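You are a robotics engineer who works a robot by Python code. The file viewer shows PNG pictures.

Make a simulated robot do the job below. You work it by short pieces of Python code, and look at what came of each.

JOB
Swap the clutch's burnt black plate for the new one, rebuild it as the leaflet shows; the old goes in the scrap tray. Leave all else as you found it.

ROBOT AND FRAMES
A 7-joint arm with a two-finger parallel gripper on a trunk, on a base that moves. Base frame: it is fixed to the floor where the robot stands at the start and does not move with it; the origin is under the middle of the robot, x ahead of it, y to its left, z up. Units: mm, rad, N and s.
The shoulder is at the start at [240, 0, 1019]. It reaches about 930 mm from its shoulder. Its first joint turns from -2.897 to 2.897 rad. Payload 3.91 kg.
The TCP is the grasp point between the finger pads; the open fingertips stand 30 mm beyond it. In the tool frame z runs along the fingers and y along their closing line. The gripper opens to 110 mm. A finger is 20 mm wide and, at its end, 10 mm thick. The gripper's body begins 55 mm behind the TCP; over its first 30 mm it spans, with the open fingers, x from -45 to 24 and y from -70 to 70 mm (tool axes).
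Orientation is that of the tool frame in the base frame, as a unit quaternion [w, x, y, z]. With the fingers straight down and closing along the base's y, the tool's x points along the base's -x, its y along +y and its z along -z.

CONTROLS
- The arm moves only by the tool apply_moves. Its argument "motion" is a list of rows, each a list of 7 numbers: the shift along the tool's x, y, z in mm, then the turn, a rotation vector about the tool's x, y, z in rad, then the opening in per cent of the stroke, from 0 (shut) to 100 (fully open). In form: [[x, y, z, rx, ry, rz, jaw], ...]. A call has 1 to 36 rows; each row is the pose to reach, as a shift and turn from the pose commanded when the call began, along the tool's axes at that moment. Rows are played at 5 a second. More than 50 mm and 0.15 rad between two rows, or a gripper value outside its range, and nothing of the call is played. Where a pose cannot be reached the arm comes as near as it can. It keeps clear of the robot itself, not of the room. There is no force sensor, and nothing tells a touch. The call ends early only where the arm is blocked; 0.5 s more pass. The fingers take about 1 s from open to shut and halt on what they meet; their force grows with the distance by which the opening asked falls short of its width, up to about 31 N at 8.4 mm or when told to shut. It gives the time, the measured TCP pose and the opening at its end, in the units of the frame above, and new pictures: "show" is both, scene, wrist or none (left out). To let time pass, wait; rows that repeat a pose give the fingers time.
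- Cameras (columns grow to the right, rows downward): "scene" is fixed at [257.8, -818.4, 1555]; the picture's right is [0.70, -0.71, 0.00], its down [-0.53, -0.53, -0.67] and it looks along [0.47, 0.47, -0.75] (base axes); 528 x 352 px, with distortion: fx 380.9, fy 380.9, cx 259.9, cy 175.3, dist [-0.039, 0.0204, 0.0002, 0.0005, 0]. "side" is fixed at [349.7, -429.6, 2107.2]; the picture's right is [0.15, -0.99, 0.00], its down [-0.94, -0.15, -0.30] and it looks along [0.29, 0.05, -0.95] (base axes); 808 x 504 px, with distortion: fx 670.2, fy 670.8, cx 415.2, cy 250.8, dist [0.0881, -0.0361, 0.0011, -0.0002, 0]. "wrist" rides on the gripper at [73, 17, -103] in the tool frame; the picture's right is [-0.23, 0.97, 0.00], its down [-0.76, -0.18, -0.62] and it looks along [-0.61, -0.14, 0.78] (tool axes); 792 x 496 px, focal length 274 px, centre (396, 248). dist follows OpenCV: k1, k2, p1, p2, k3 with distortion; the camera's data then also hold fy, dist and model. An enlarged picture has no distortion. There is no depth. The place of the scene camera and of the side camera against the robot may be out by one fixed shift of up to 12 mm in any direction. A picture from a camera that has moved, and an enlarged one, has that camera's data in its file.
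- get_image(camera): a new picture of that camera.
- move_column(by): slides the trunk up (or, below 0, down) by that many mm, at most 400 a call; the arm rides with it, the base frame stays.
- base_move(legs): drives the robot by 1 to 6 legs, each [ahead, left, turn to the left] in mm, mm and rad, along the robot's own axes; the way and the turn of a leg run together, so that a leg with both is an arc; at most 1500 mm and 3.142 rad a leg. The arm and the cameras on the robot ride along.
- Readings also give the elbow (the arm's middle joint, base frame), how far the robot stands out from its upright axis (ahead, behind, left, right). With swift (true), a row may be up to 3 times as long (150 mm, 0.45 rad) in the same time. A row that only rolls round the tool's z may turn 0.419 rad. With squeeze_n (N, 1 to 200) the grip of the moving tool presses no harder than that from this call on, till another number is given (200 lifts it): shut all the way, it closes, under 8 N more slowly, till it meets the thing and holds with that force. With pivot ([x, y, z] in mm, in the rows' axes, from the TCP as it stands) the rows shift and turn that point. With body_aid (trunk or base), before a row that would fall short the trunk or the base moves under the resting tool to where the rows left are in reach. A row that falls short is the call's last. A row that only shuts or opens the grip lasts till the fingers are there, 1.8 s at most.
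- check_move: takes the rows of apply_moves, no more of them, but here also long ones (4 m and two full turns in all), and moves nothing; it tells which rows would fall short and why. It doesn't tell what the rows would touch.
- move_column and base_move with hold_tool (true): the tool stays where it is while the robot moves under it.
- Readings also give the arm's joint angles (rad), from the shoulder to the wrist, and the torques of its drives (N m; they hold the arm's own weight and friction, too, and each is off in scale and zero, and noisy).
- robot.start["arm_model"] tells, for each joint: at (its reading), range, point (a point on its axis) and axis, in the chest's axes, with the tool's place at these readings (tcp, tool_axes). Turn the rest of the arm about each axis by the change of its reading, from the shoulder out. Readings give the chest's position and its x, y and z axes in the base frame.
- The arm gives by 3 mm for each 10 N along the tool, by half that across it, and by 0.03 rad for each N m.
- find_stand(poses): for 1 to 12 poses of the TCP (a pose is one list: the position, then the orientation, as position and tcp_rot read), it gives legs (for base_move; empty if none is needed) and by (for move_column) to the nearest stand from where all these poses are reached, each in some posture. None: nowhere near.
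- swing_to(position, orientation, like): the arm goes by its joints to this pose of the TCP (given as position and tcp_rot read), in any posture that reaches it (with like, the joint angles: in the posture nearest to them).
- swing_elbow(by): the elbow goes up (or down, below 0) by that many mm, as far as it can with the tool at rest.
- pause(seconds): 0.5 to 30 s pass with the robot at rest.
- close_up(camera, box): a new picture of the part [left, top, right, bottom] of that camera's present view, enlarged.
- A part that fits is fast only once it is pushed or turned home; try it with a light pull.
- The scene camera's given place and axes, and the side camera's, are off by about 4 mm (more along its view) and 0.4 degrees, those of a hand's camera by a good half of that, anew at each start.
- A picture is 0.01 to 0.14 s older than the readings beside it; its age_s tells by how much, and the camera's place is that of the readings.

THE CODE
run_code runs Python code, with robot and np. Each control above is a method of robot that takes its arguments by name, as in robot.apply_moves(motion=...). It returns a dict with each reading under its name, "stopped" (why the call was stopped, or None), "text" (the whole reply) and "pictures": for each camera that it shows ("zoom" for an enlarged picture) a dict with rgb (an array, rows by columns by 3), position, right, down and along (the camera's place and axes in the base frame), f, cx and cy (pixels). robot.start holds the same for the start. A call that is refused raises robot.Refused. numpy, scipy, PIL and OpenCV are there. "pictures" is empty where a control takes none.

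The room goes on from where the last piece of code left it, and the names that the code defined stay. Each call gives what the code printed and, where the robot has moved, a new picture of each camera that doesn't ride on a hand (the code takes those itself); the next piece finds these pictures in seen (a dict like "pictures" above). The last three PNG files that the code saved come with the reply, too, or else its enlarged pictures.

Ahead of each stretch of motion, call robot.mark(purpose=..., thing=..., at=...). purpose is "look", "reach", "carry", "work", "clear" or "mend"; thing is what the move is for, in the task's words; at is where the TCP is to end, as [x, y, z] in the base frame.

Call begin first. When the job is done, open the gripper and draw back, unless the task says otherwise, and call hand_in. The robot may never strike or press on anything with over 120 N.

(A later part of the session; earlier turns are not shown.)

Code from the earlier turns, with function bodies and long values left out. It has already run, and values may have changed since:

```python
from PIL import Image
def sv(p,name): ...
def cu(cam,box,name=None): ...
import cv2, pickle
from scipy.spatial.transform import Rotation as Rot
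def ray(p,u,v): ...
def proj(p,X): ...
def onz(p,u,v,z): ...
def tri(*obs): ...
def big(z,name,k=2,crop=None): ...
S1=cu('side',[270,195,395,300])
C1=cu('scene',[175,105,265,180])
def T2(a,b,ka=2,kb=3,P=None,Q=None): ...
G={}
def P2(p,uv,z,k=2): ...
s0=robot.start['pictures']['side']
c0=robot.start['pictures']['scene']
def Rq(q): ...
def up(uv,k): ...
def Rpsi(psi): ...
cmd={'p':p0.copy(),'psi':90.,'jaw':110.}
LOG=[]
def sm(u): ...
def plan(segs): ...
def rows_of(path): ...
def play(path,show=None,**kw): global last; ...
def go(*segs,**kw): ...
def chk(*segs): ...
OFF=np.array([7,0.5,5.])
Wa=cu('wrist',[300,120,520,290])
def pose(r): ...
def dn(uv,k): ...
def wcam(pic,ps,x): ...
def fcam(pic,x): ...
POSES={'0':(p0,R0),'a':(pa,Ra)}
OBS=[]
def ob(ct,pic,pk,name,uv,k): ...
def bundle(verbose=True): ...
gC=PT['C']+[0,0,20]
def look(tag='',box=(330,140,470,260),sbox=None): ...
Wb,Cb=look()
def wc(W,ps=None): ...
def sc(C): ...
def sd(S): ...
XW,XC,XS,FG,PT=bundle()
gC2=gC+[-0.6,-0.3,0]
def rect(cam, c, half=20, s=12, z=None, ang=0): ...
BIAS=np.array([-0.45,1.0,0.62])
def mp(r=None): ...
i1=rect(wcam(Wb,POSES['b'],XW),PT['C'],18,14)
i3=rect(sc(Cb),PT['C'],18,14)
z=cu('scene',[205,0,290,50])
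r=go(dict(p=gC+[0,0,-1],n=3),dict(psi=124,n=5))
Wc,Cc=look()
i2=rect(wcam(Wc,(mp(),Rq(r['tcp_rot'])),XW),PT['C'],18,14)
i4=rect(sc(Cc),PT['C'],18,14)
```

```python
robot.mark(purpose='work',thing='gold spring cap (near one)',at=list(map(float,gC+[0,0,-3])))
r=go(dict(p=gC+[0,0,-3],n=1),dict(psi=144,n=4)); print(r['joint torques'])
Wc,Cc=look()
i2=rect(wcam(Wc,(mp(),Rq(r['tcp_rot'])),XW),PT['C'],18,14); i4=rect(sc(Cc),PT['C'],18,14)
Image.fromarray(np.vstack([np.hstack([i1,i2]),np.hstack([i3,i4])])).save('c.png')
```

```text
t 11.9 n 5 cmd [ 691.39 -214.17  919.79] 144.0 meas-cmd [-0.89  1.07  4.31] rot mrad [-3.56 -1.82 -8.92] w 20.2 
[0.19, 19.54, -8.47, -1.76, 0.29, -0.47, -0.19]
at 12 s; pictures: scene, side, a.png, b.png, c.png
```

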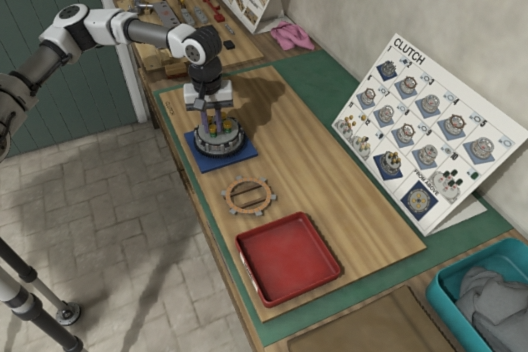

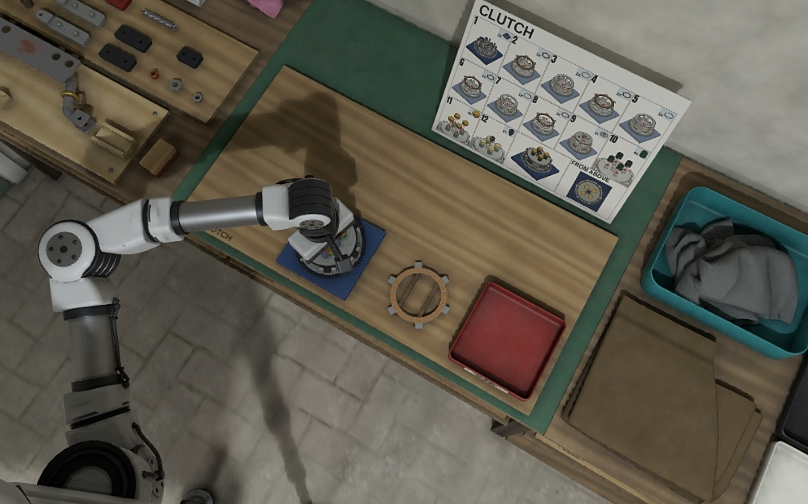

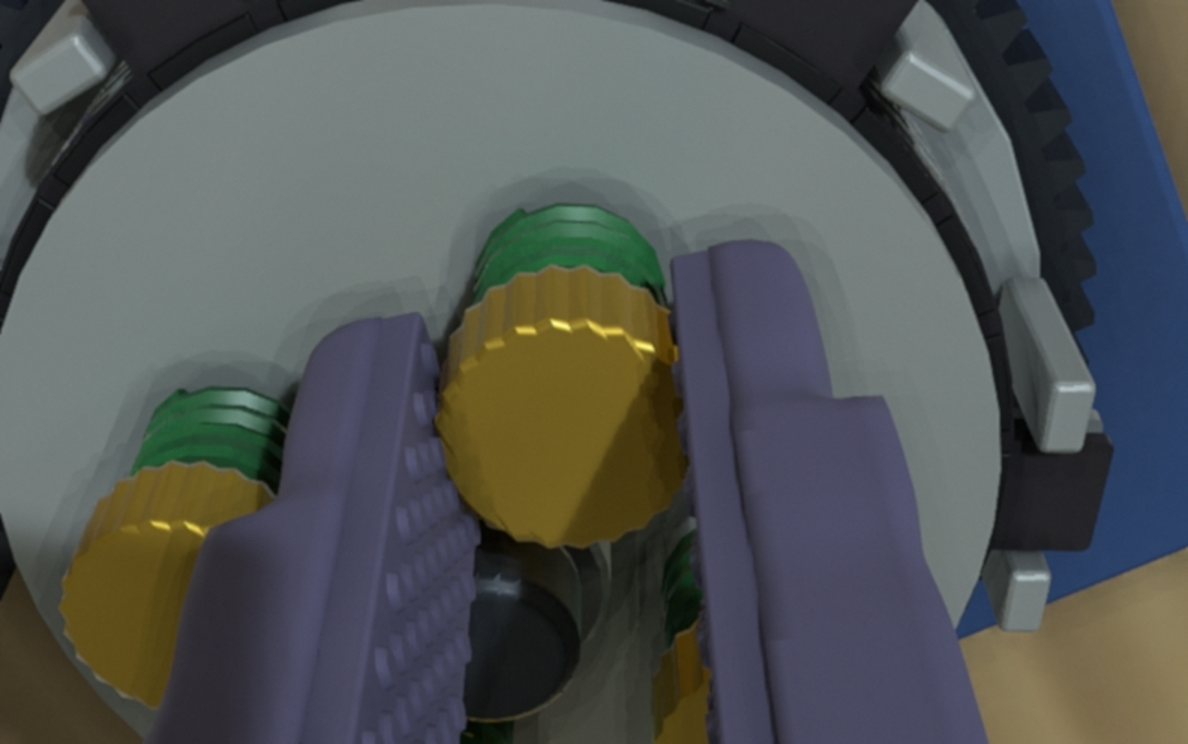

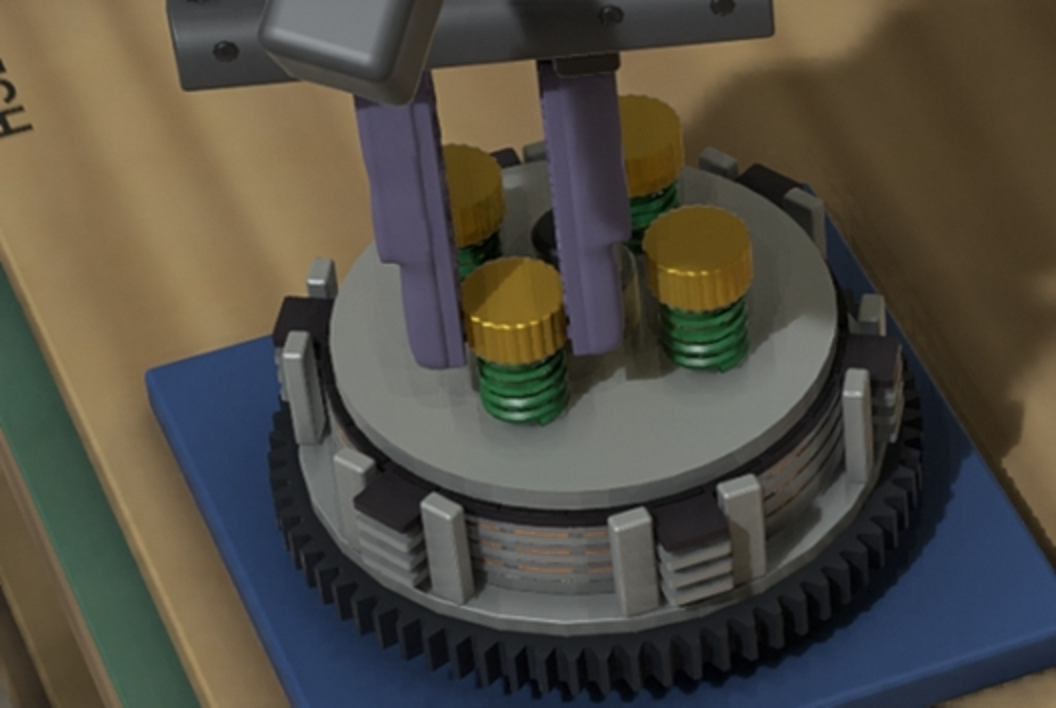

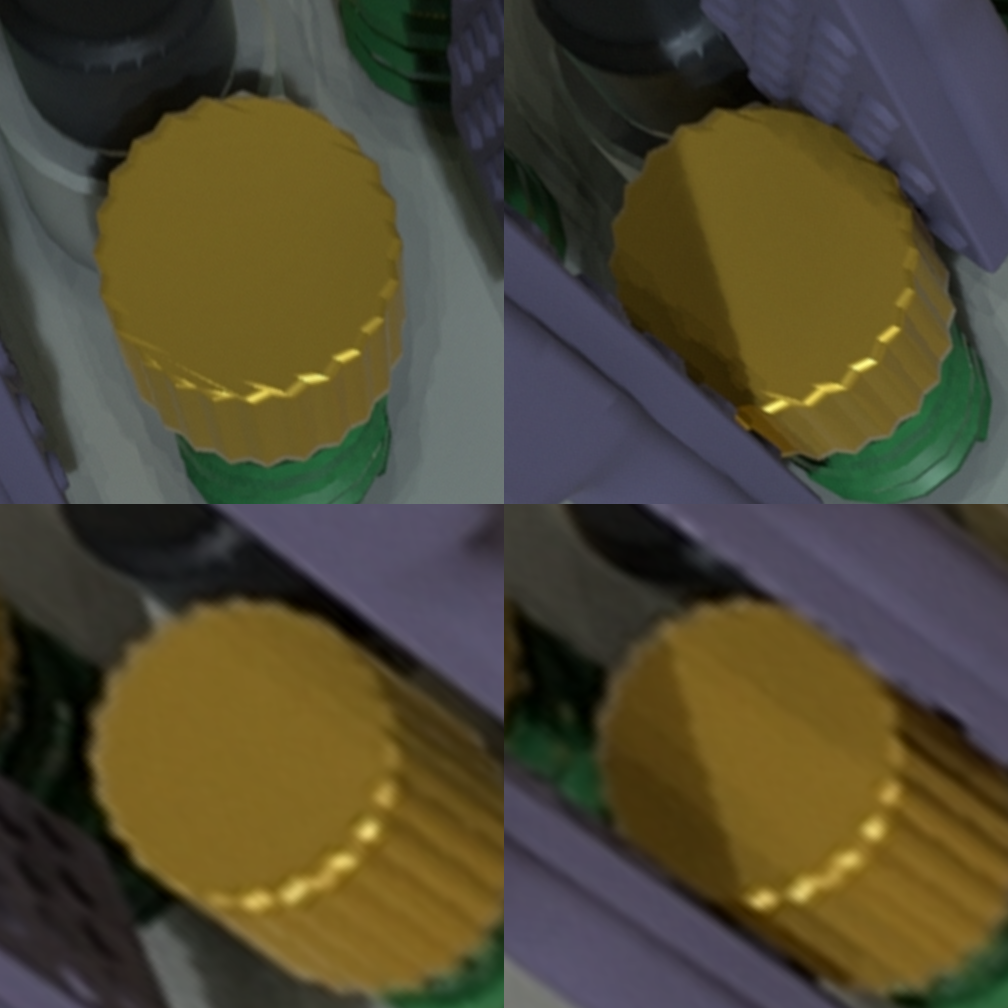

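```python
robot.mark(purpose='work',thing='gold spring cap (near one)',at=list(map(float,gC+[0,0,-1])))
Wp=Wc
r=go(dict(p=gC+[0,0,-1],psi=157,n=3)); print(r['joint torques'])
Wc,Cc=look()
i2=rect(wcam(Wc,(mp(),Rq(r['tcp_rot'])),XW),PT['C'],18,14); i4=rect(sc(Cc),PT['C'],18,14)
Image.fromarray(np.vstack([np.hstack([i1,i2]),np.hstack([i3,i4])])).save('c.png')
```

```text
t 12.9 n 3 cmd [ 691.39 -214.17  921.79] 157.0 meas-cmd [-1.29  0.67  2.01] rot mrad [ -2.23  -3.87 -10.  ] w 20.6 
[-0.78, 19.14, -9.6, -2.7, 0.13, -0.6, -0.35]
at 13 s; pictures: scene, side, a.png, b.png, c.png
```

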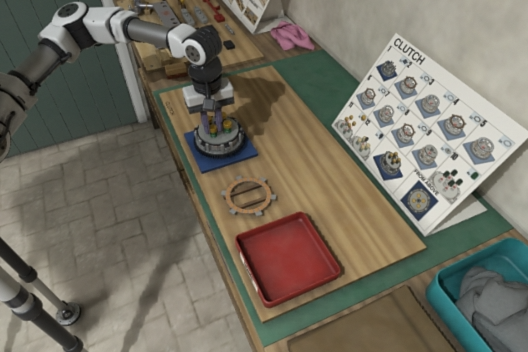

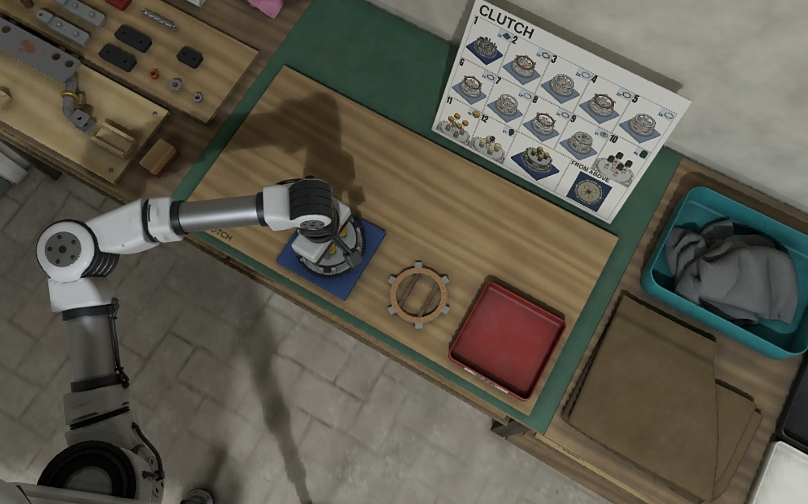

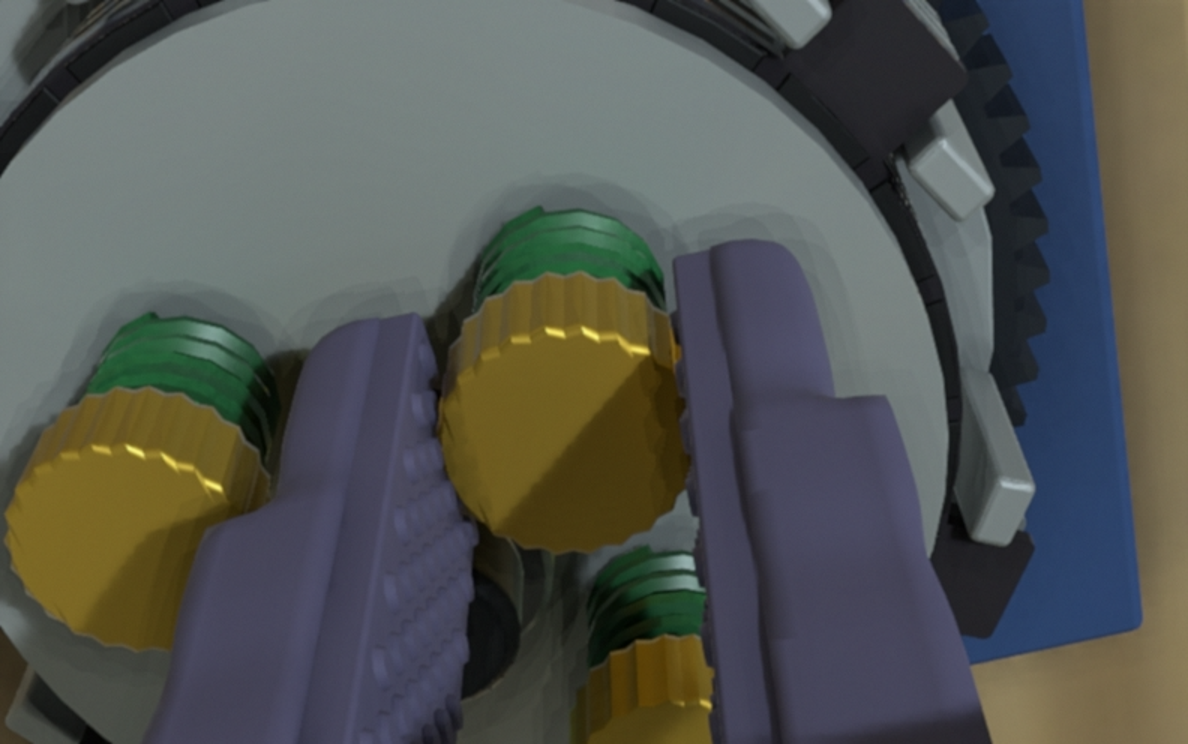

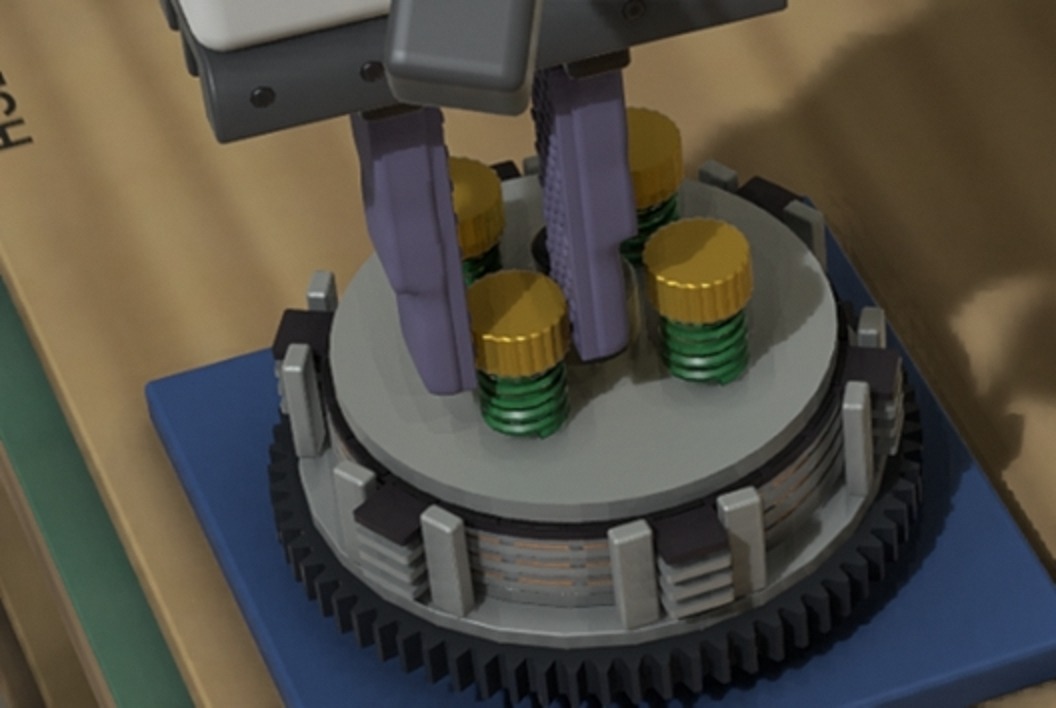

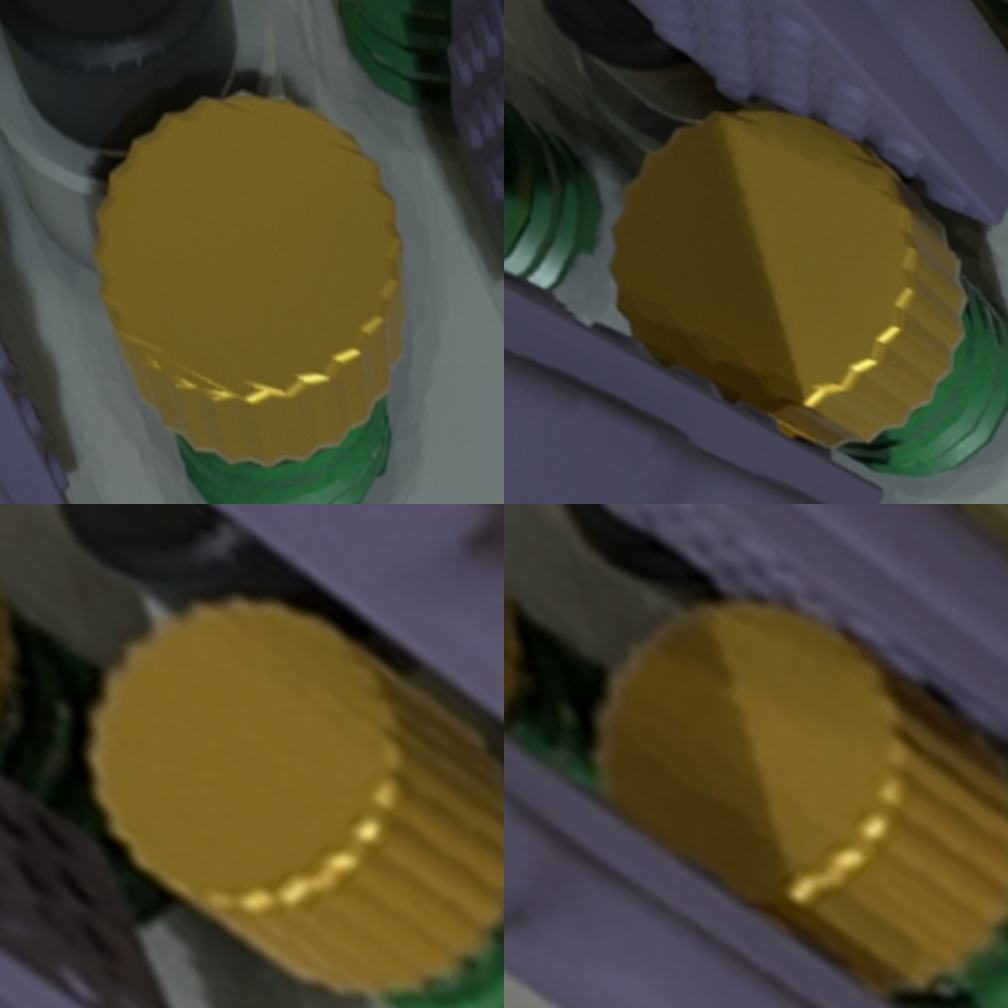

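```python
def Rof(psi,tilt=0): return Rpsi(psi)@Rot.from_rotvec([0,np.radians(tilt),0]).as_matrix()
cmd['tilt']=0.
def plan(segs,ref=(0,0,0)):
    ref=np.array(ref,float)
    p_0=cmd['p']+Rof(cmd['psi'],cmd['tilt'])@ref
    p=p_0.copy(); psi=cmd['psi']; ti=cmd['tilt']; t=0; S=[]; J=[]
    for s in segs:
        q=np.array(s.get('p',p),float); a=s.get('psi',psi); b=s.get('tilt',ti); d=np.linalg.norm(q-p)
        n=s.get('n') or int(np.ceil(max(d*1.5/44,np.hypot(np.radians(a-psi),np.radians(b-ti))*1.5/0.145,2)))
        t0=max(t-s.get('ov',0),0); S.append((t0,n,q-p,a-psi,b-ti)); t=max(t,t0+n); p=q; psi=a; ti=b
        if 'jaw' in s: J.append((t0+1+s.get('jd',0),s['jaw']))
    out=[]; jaw=cmd['jaw']
    for k in range(1,int(t)+1):
        P=p_0.copy(); A=cmd['psi']; B=cmd['tilt']
        for t0,n,d,da,db in S: f=sm((k-t0)/n); P=P+f*d; A+=f*da; B+=f*db
        for tj,j in J:
            if k>=tj: jaw=j
        out.append((P-Rof(A,B)@ref,A,jaw,B))
    return out
def rows_of(path):
    R=Rof(cmd['psi'],cmd['tilt']); rows=[]
    for e in path:
        P,A,j=e[:3]; B=e[3] if len(e)>3 else 0
        if B==0 and cmd['tilt']==0: rv=[0.,0.,float(-np.radians(A-cmd['psi']))]
        else: rv=list(map(float,Rot.from_matrix(R.T@Rof(A,B)).as_rotvec()))
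        rows.append([*map(float,R.T@(P-cmd['p'])),*rv,float(np.clip(j/1.1,0,100))])
    return rows
def play(path,show=None,**kw):
    global last
    rows=rows_of(path)
    if show: kw['show']=show
    r=robot.apply_moves(motion=rows,**kw); last=r
    e=path[-1]; cmd.update(p=np.array(e[0],float),psi=e[1],jaw=e[2],tilt=e[3] if len(e)>3 else 0)
    Rm=Rq(r['tcp_rot']); e=Rot.from_matrix(Rm@Rof(cmd['psi'],cmd['tilt']).T).as_rotvec()
    print('t',r['time_s'],'n',len(rows),'cmd',cmd['p'],round(cmd['psi'],1),round(cmd['tilt'],1),'meas-cmd',np.array(r['position'])-cmd['p'],'rot mrad',e*1000,'w',r['gripper_width'],'tq',r['joint torques'],'STOP '+str(r['stopped']) if r['stopped'] else '')
    LOG.append((dict(cmd),{k:v for k,v in r.items() if k!='pictures'}))
    if r['stopped']: raise RuntimeError(r['text'])
    return r
def go(*segs,ref=(0,0,0),**kw): return play(plan(segs,ref),**kw)
def chk(*segs,ref=(0,0,0)): print(robot.check_move(motion=rows_of(plan(segs,ref)))['text'])
def cps(): return (cmd['p'].copy(),Rof(cmd['psi'],cmd['tilt']))
def wc(W,ps=None): return wcam(W,ps or cps(),XW)
def look(box=(330,140,470,260),half=40,at=None,side=False):
    W=cu('wrist',list(box)); big(W,'a.png',1.5)
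    X=cmd['p']+cps()[1]@[0,0,30] if at is None else at
    c=proj(sc(c0),X)[0]
    C=cu('scene',[int(c[0]-half),int(c[1]-half*.66),int(c[0]+half),int(c[1]+half*.66)]); big(C,'b.png',2)
    if side:
        c=proj(sd(s0),X)[0]
        S=cu('side',[int(c[0]-60),int(c[1]-37),int(c[0]+60),int(c[1]+37)]); big(S,'c.png',1.5); return W,C,S
    return W,C
O=np.mean([PT[k] for k in 'ABCD'],0); d1=PT['A']-PT['C']; d2=PT['D']-PT['B']
ANG=(np.degrees(np.arctan2(d1[1],d1[0]))+np.degrees(np.arctan2(d2[1],d2[0]))-90)/2; print(O,ANG)
Xp,e=tri((sd(S1),*dn((748,381),2)),(sc(C1),*dn((759,244),3)),(wcam(Wa,POSES['a'],XW),*dn((760,516),2)),(wcam(Wb,POSES['b'],XW),*dn((642,662),1.5))); print('plug top',Xp,e)
WEDGE=(-10,0,30)
w0=cmd['p']+cps()[1]@WEDGE
segs=[dict(p=w0+[0,0,2],n=2,jaw=27),dict(p=w0+[0,0,26],n=4),dict(p=O+[0,0,8],psi=ANG+135,tilt=45,n=9,ov=1,jaw=23,jd=3)]
chk(*segs,ref=WEDGE)
path=plan(segs,WEDGE); print(np.array([np.r_[e[0]+Rof(e[1],e[3])@WEDGE,e[1:]] for e in path]))
```

```text
[ 716.94 -202.33  902.92] 24.287350998391503
plug top [ 716.84 -202.28  897.28] [0.35, 0.18, 0.74, 0.29]
every row is in reach
[[ 695.29 -204.96  892.79  157.     27.      0.  ]
 [ 695.29 -204.96  893.79  157.     27.      0.  ]
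 [ 695.29 -204.96  897.54  157.     27.      0.  ]
 [ 695.29 -204.96  905.79  157.     27.      0.  ]
 [ 695.29 -204.96  914.04  157.     27.      0.  ]
 [ 696.04 -204.87  917.55  157.08   27.      1.54]
 [ 698.03 -204.63  916.92  157.29   27.      5.68]
 [ 700.91 -204.28  916.01  157.59   27.     11.67]
 [ 704.32 -203.86  914.92  157.95   23.     18.77]
 [ 707.91 -203.43  913.78  158.33   23.     26.23]
 [ 711.33 -203.01  912.7   158.69   23.     33.33]
 [ 714.21 -202.66  911.79  159.     23.     39.32]
 [ 716.2  -202.42  911.16  159.21   23.     43.46]
 [ 716.94 -202.33  910.92  159.29   23.     45.  ]]
at 13 s; pictures: scene, side
```

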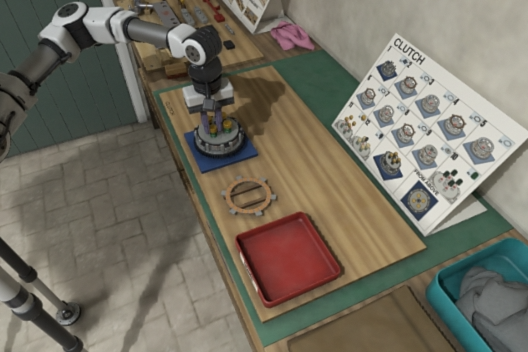

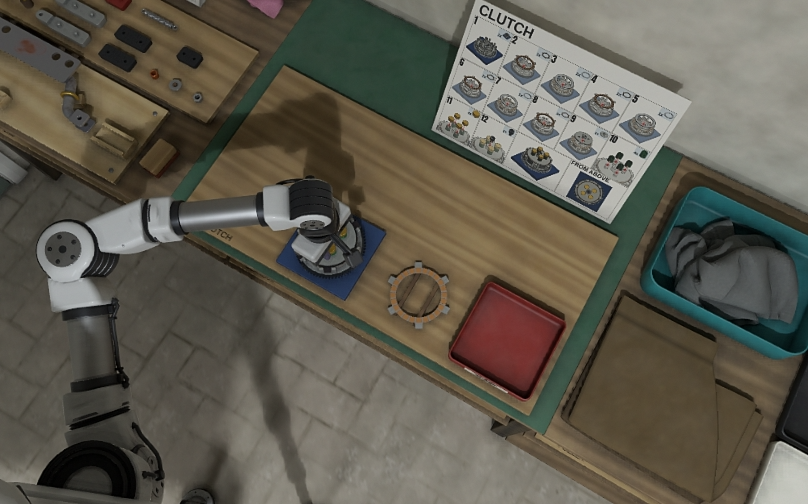

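```python
def still(jaw): return [(cmd['p'].copy(),cmd['psi'],jaw,cmd['tilt'])]
def seq(*parts,ref=(0,0,0)):
    # parts: a number = grip-only row; a list of segs = a flowing stretch
    save=dict(cmd); path=[]
    for q in parts:
        pp=still(q) if np.isscalar(q) else plan(q,ref)
        path+=pp; e=pp[-1]; cmd.update(p=np.array(e[0]),psi=e[1],jaw=e[2],tilt=e[3])
    cmd.update(save); return path
def L(p): return [round(float(v),1) for v in p]
path=seq(27,[dict(p=w0+[0,0,26],n=4),dict(p=O+[0,0,3],psi=ANG+135,tilt=45,n=9,ov=1,jaw=23,jd=3)],ref=WEDGE)
robot.mark(purpose='reach',thing='black centre plug',at=L(path[-1][0]))
r=play(path); print(r['text'])
Wc,Cc,Sc=look(side=True)
```

```text
t 16.1 n 13 cmd [ 721.94 -189.1   934.2 ] 159.3 45.0 meas-cmd [-0.24 -0.1  -1.4 ] rot mrad [-0.36  3.37  1.5 ] w 23.1 tq [-0.31, 22.19, -10.38, 1.25, -0.8, -0.34, 0.01] 
time_s: 16.1
position: [721.7, -189.2, 932.8]
tcp_rot: [-0.316, -0.526, 0.759, -0.217]
gripper_width: 23.1
joint angles: [-0.681, 1.4, 1.251, 1.653, 1.073, 1.442, 0.939]
joint torques: [-0.31, 22.19, -10.38, 1.25, -0.8, -0.34, 0.01]
elbow: [536.3, 198.9, 969.0]
joints allow a turn about the tool's z of: [2.094, -4.538]
trunk travel left (down, up): [-534.0, 149.0]
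robot x, y, heading: [1.7, 0.4, 0.003]
stands out: [832.0, 340.0, 340.0, 340.0]
chest position: [140.3, -0.0, 1019.1]
chest axes: [[1.0, 0.0, -0.0001], [0.0, 1.0, -0.0001], [0.0001, 0.0001, 1.0]]
at 16 s; pictures: scene, side, a.png, b.png, c.png
```

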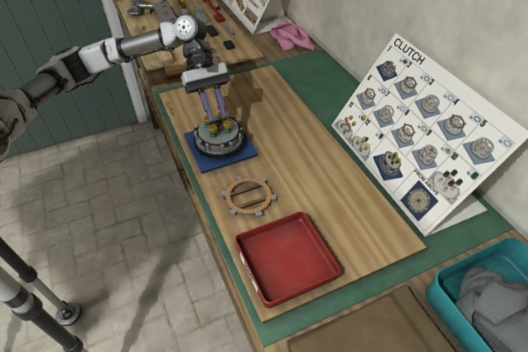

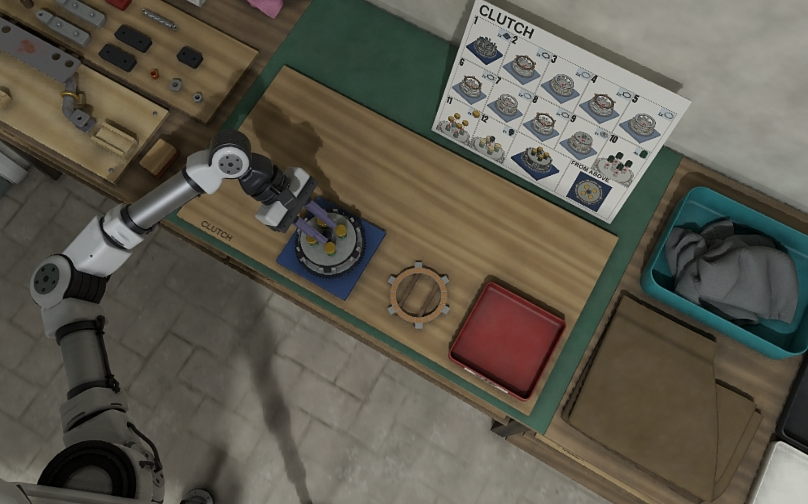

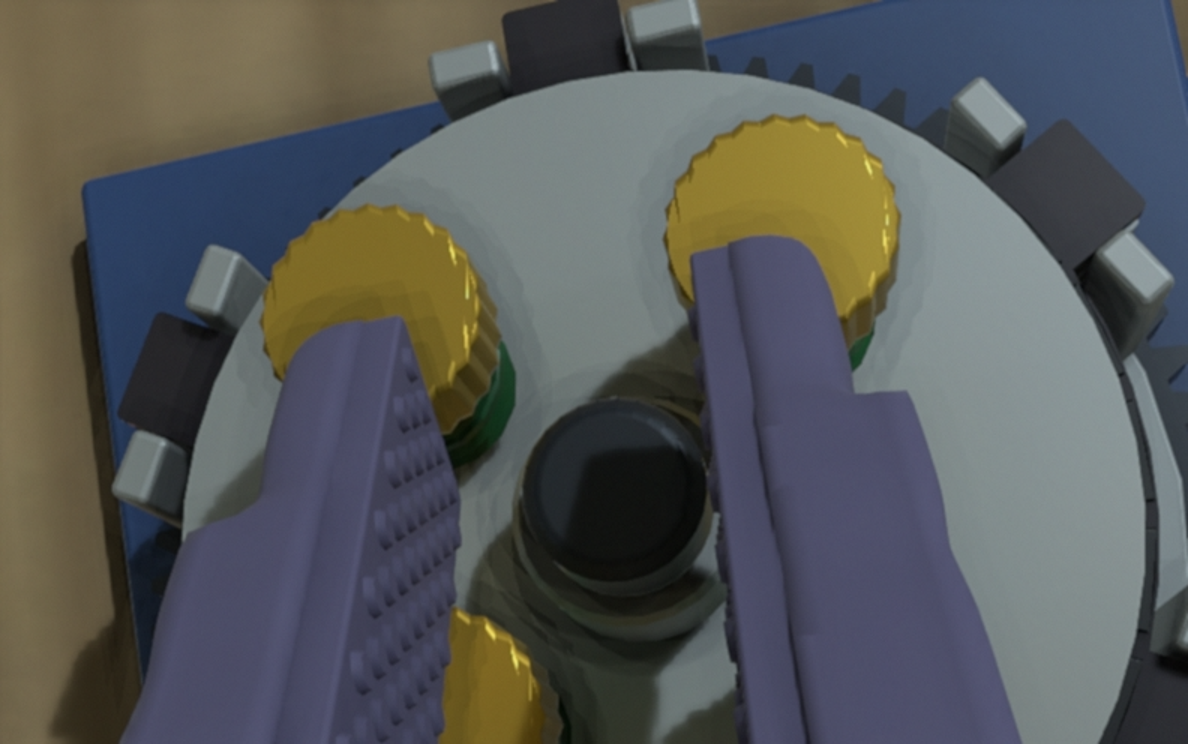

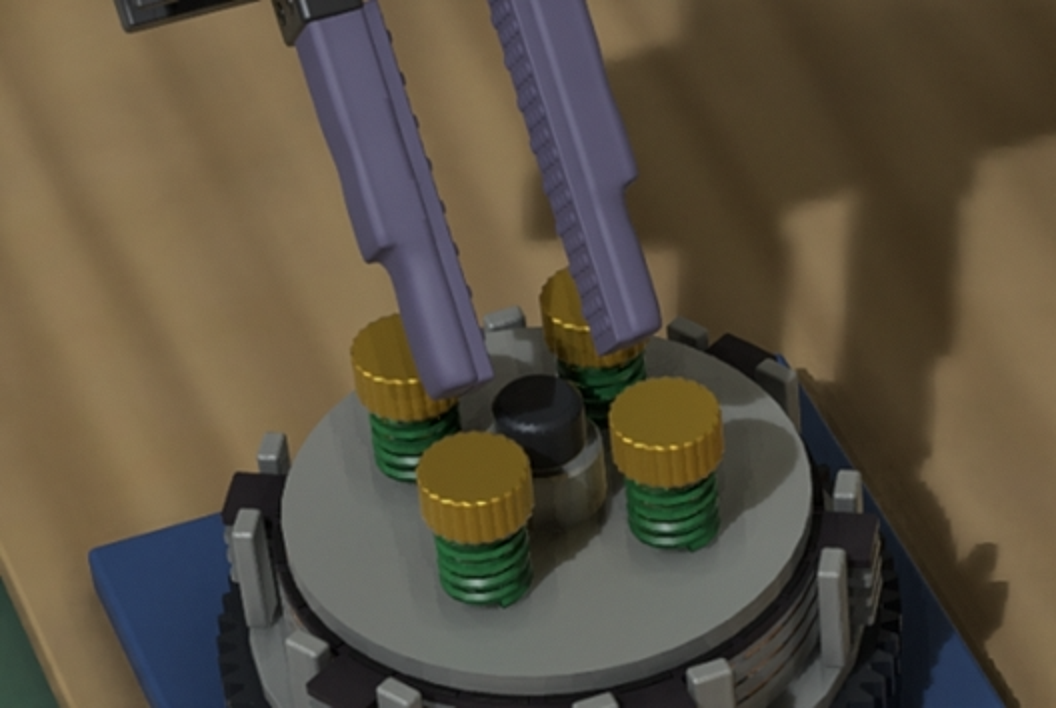

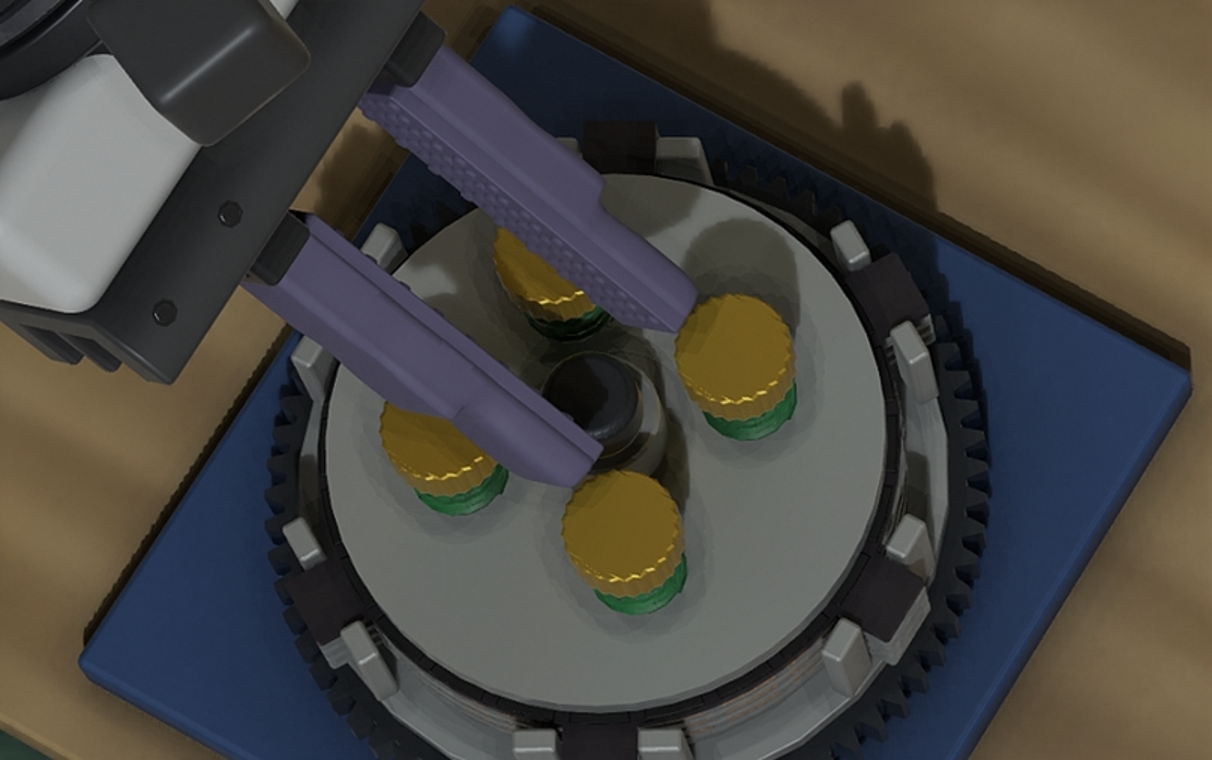

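```python
POSES['c']=cps(); G['plug']=Xp+OFF
ob('side',S1,None,'plug',(748,381),2); ob('scene',C1,None,'plug',(759,244),3); ob('wrist',Wa,'a','plug',(760,516),2); ob('wrist',Wb,'b','plug',(642,662),1.5)
print('pred plug',up(proj(wc(Wc),Xp),1.5),'B,C',up(proj(wc(Wc),[PT['B'],PT['C']]),1.5))
ob('wrist',Wc,'c','plug',(614,490),1.5)
for s,uv in [((1,-1),(403,317)),((-1,-1),(461,497)),((1,1),(691,255))]: ob('wrist',Wc,'c',('c',s,23.1),uv,1.5)
for s,uv in [((1,1),(602,447)),((1,-1),(675,333))]: ob('side',Sc,None,('c',s,23.1),uv,1.5)
for s,uv in [((1,1),(494,377)),((1,-1),(603,356))]: ob('scene',Cc,None,('c',s,23.1),uv,2)
XW,XC,XS,FG,PT=bundle()
for n in ['A','B','C','D','plug','bl','bb','br','tabbot']: print(n,PT[n])
for s in [1,-1]:
    uvs={1:((602,447),(494,377)),-1:((675,333),(603,356))}[s]
    X,e=tri((sd(Sc),*dn(uvs[0],1.5)),(sc(Cc),*dn(uvs[1],2))); print(s,X,e,Rpsi(cmd['psi']).T@(X-PT['plug']))
Image.fromarray(rect(wc(Wc),np.r_[O[:2],903],40,12,ang=cmd['psi']-90)).save('a.png')
```

```text
pred plug [[607.73 498.35]] B,C [[363.67 324.98]
 [772.37 239.34]]
wrist [-1.72 -0.17 -0.24] [ 1.97  4.82 -4.2 ] scene [ -0.73  -0.9  -14.11] [ 1.71 -1.09  4.51] side [-3.71 -1.91 -7.89] [0.02 2.6  4.36] fg [-0.54  0.95 -0.07]
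('scene', ('a', (1, 1), 37.8), array([0.07, 0.78]))
('scene', ('b', (1, 1), 37.8), array([0.02, 0.59]))
('scene', ('b', (-1, 1), 37.8), array([ 0.13, -0.53]))
('scene', ('c', (1, -1), 23.1), array([ 2.41, -2.72]))
A [ 741.94 -190.94  903.73]
B [ 727.88 -228.29  904.19]
C [ 690.95 -214.06  903.88]
D [ 704.88 -177.06  903.73]
plug [ 716.35 -202.45  898.3 ]
bl [ 670.34 -100.93  823.86]
bb [ 614.08 -249.23  825.76]
br [ 762.23 -304.61  824.51]
tabbot [ 655.94 -212.47  869.7 ]
1 [ 700.81 -210.75  918.94] [0.09, 0.09] [ 13.26  11.6  -20.63]
-1 [ 723.81 -218.35  915.86] [1.72, 1.72] [ 12.23 -12.6  -17.55]
at 16 s; pictures: a.png
```

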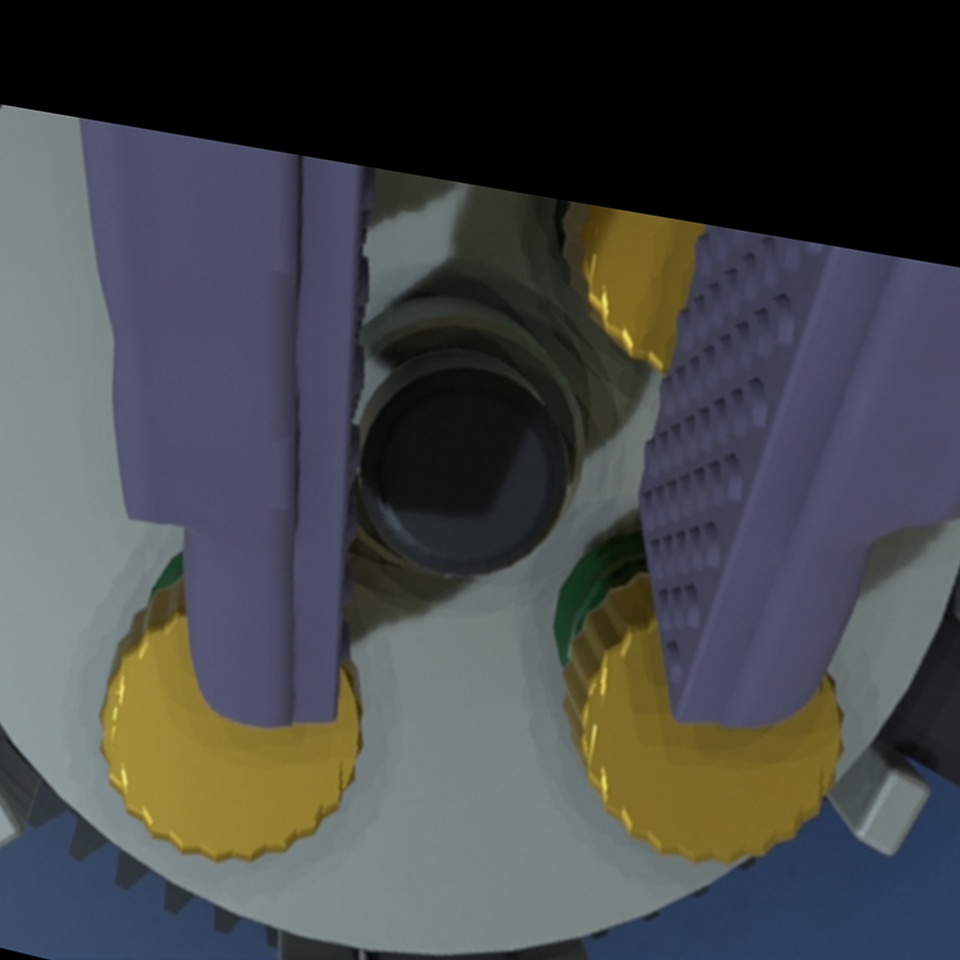

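```python
OBS[:]=[o for o in OBS if not (o[0]=='scene' and o[3]==('c',(1,-1),23.1))]
XW,XC,XS,FG,PT=bundle()
gP=cmd['p']+[-0.9,0.0,-10.0]
robot.mark(purpose='reach',thing='black centre plug',at=L(gP))
r=go(dict(p=gP,n=4))
Wc,Cc,Sc=look(side=True)
```

```text
wrist [-1.62 -0.12 -0.45] [ 2.09  5.03 -4.06] scene [ -0.71  -0.65 -14.15] [ 1.55 -0.99  4.47] side [-2.9  -1.95 -7.4 ] [0.09 3.39 4.17] fg [-0.51  1.03 -0.04]
('wrist', 'A', array([-0.11, -0.45]))
('scene', ('a', (1, 1), 37.8), array([0.07, 0.79]))
('scene', ('b', (1, 1), 37.8), array([0.01, 0.58]))
('scene', ('b', (-1, 1), 37.8), array([ 0.14, -0.56]))
t 17.3 n 4 cmd [ 721.04 -189.1   924.2 ] 159.3 45.0 meas-cmd [-1.34  0.8   1.6 ] rot mrad [1.32 2.29 3.46] w 23.1 tq [-0.93, 21.09, -10.1, 1.92, -0.79, -0.49, -0.04]
at 17 s; pictures: scene, side, a.png, b.png, c.png
```

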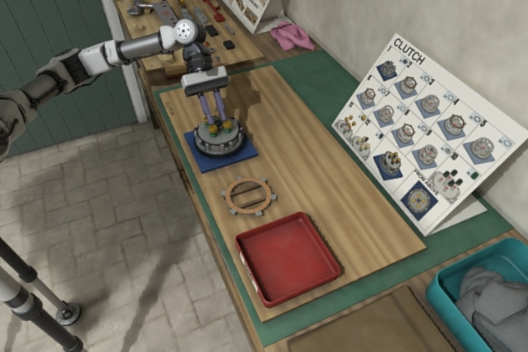

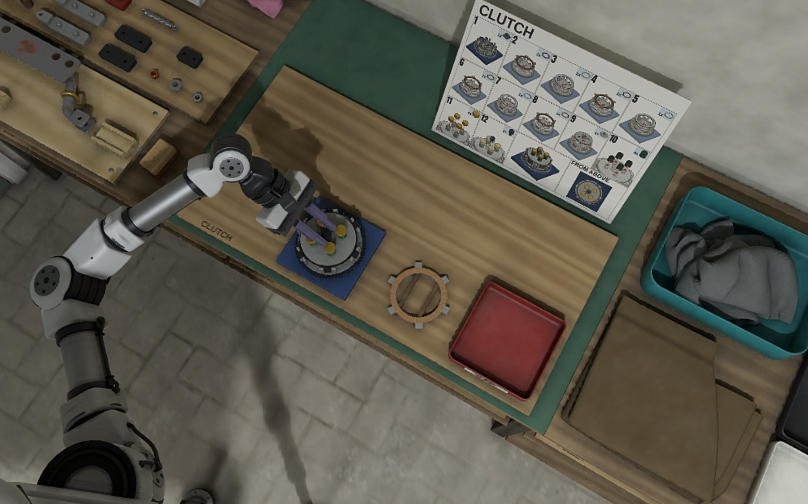

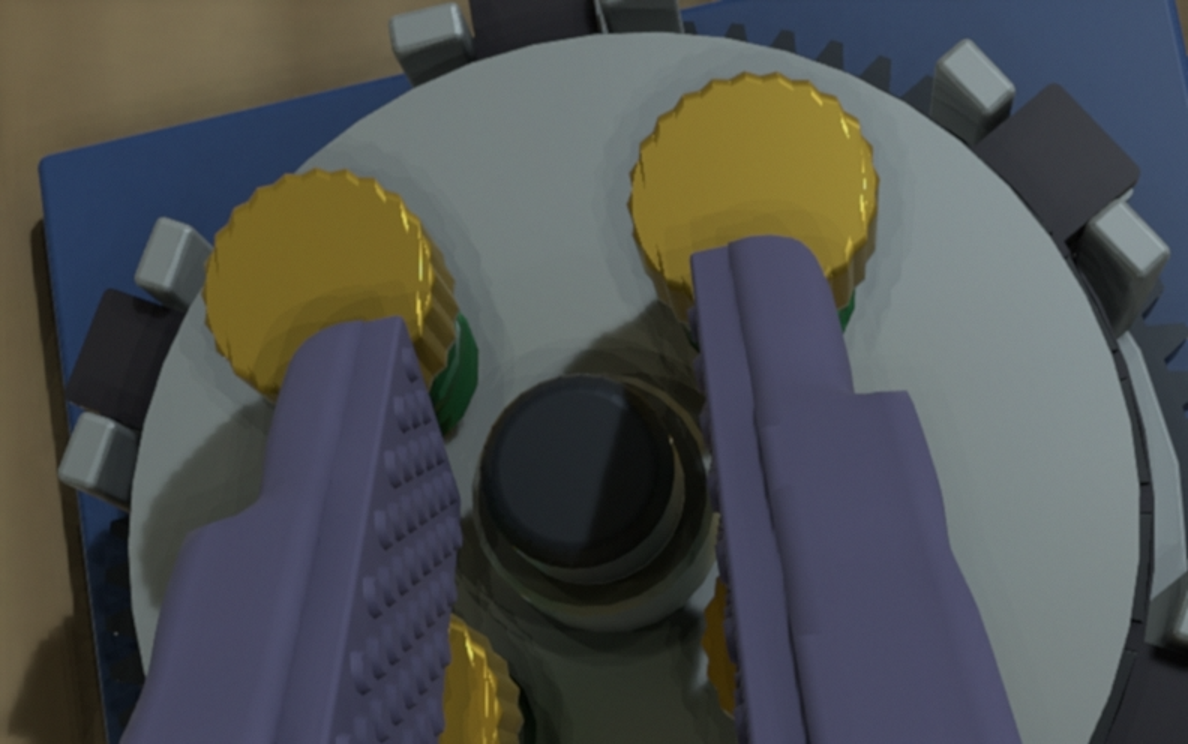

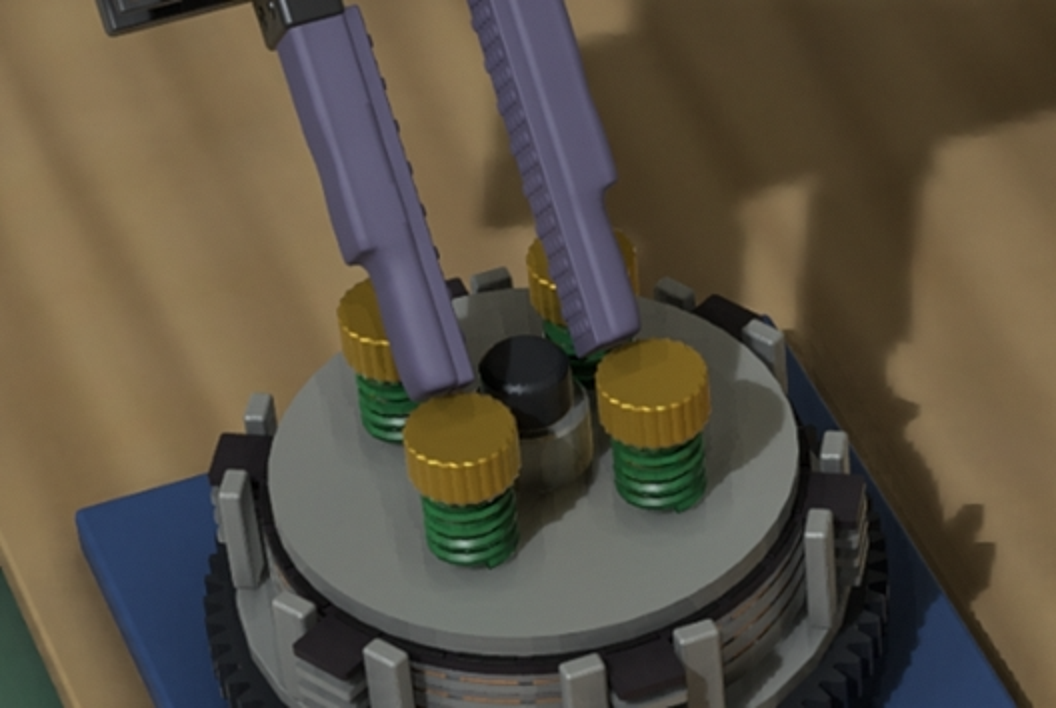

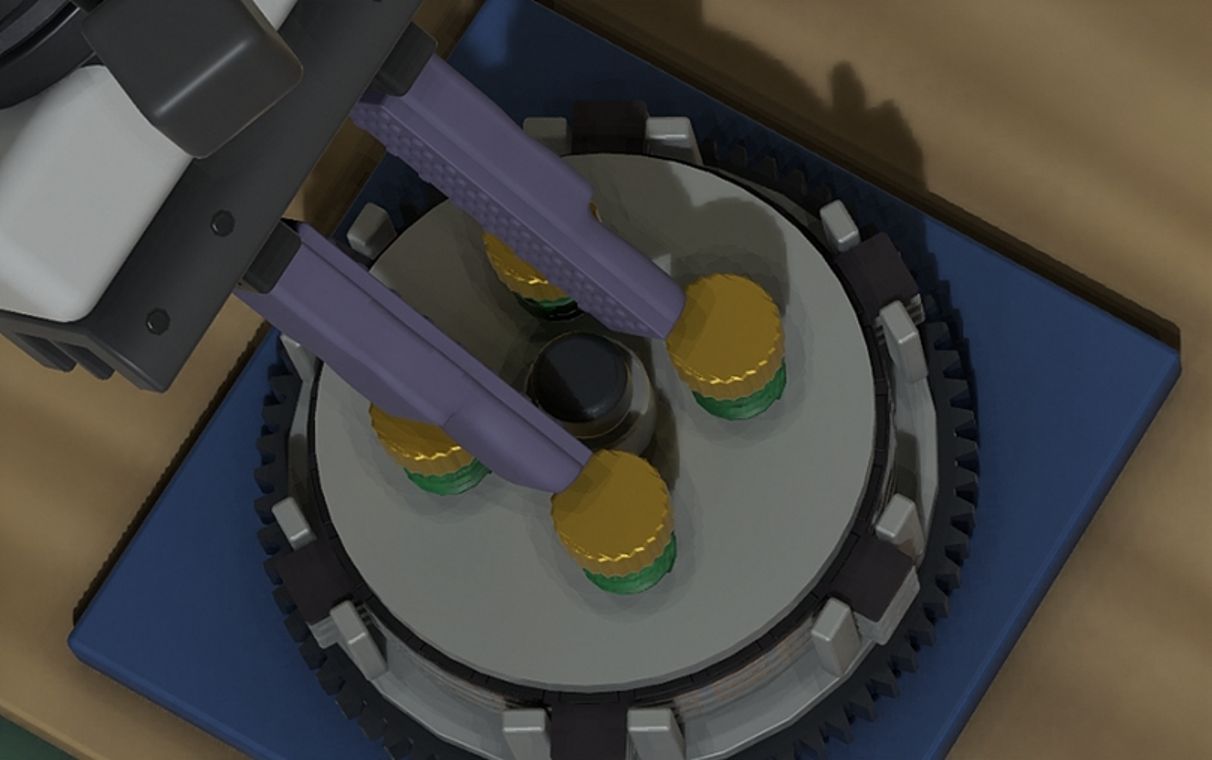

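```python
X,e=tri((sd(Sc),*dn((592,453),1.5)),(sc(Cc),*dn((473,380),2))); print(X,e,Rpsi(cmd['psi']).T@(X-PT['plug']))
X,e=tri((sd(Sc),*dn((666,338),1.5)),(sc(Cc),*dn((595,346),2))); print(X,e,Rpsi(cmd['psi']).T@(X-PT['plug']))
print('nominal',Rpsi(cmd['psi']).T@(cmd['p']+cps()[1]@[9.5,12.5,30]-PT['plug']), 'cap top above plug',PT['C'][2]-PT['plug'][2])
O=np.mean([PT[k] for k in 'ABCD'],0); print(O)
Image.fromarray(rect(wc(Wc),O,40,12,ang=cmd['psi']-90)).save('a.png')
```

```text
[ 698.53 -209.94  909.28] [0.11, 0.11] [ 13.3   14.   -11.03]
[ 722.3  -218.92  909.14] [0.46, 0.46] [ 13.28 -11.41 -10.88]
nominal [ 13.77  12.82 -11.46] cap top above plug 5.597029046699731
[ 716.36 -202.57  903.82]
at 17 s; pictures: a.png
```

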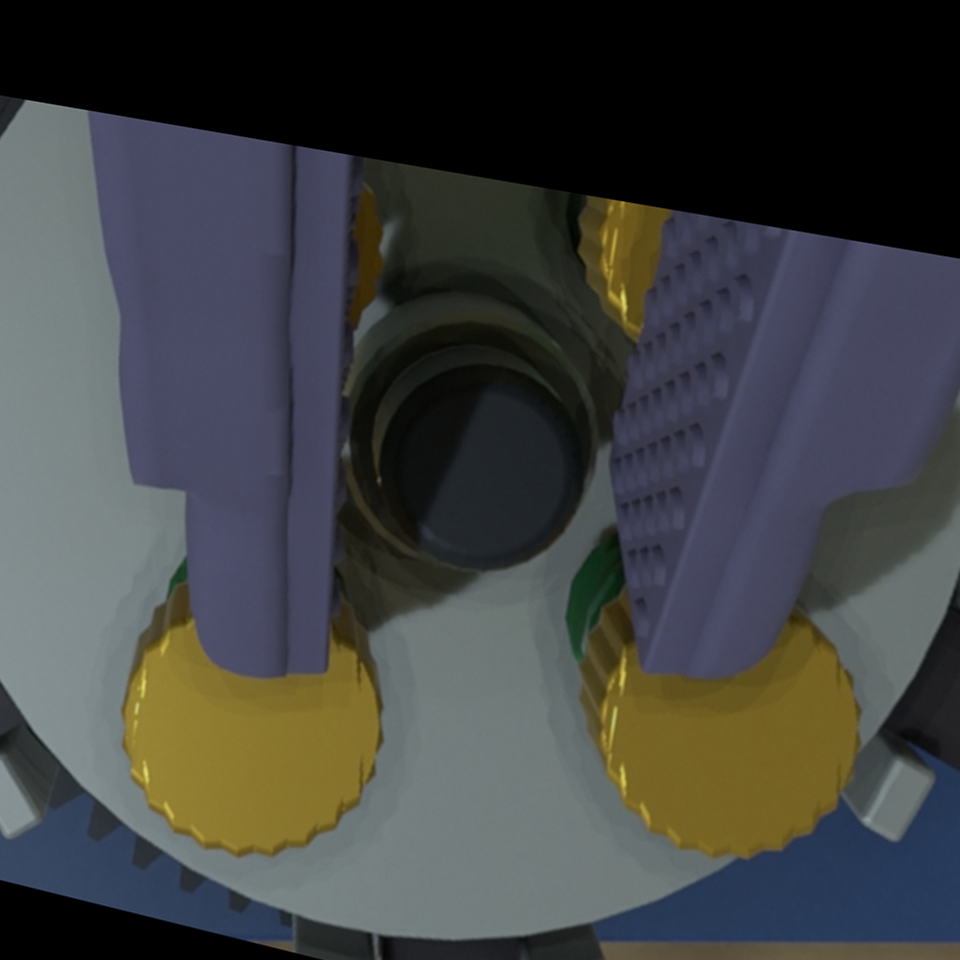

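```python
gP=cmd['p']+Rpsi(cmd['psi'])@[0,-1.1,0.3]
robot.mark(purpose='work',thing='black centre plug',at=L(gP+[0,0,4]))
r=play(seq([dict(p=gP,n=1)],0))
r=go(dict(p=gP+[0,0,4],n=2))
Wc,Cc,Sc=look(side=True)
```

```text
t 18.0 n 2 cmd [ 722.07 -189.49  923.9 ] 159.3 45.0 meas-cmd [-0.97 -0.51  0.7 ] rot mrad [1.32 2.29 3.46] w 16.3 tq [-0.54, 21.84, -10.12, 1.6, -0.8, -0.41, 0.01] 
t 18.7 n 2 cmd [ 722.07 -189.49  927.9 ] 159.3 45.0 meas-cmd [-0.87  0.49  0.8 ] rot mrad [1.32 2.29 3.46] w 16.2 tq [-0.96, 21.49, -10.63, 1.95, -0.87, -0.68, -0.01]
at 19 s; pictures: scene, side, a.png, b.png, c.png
```

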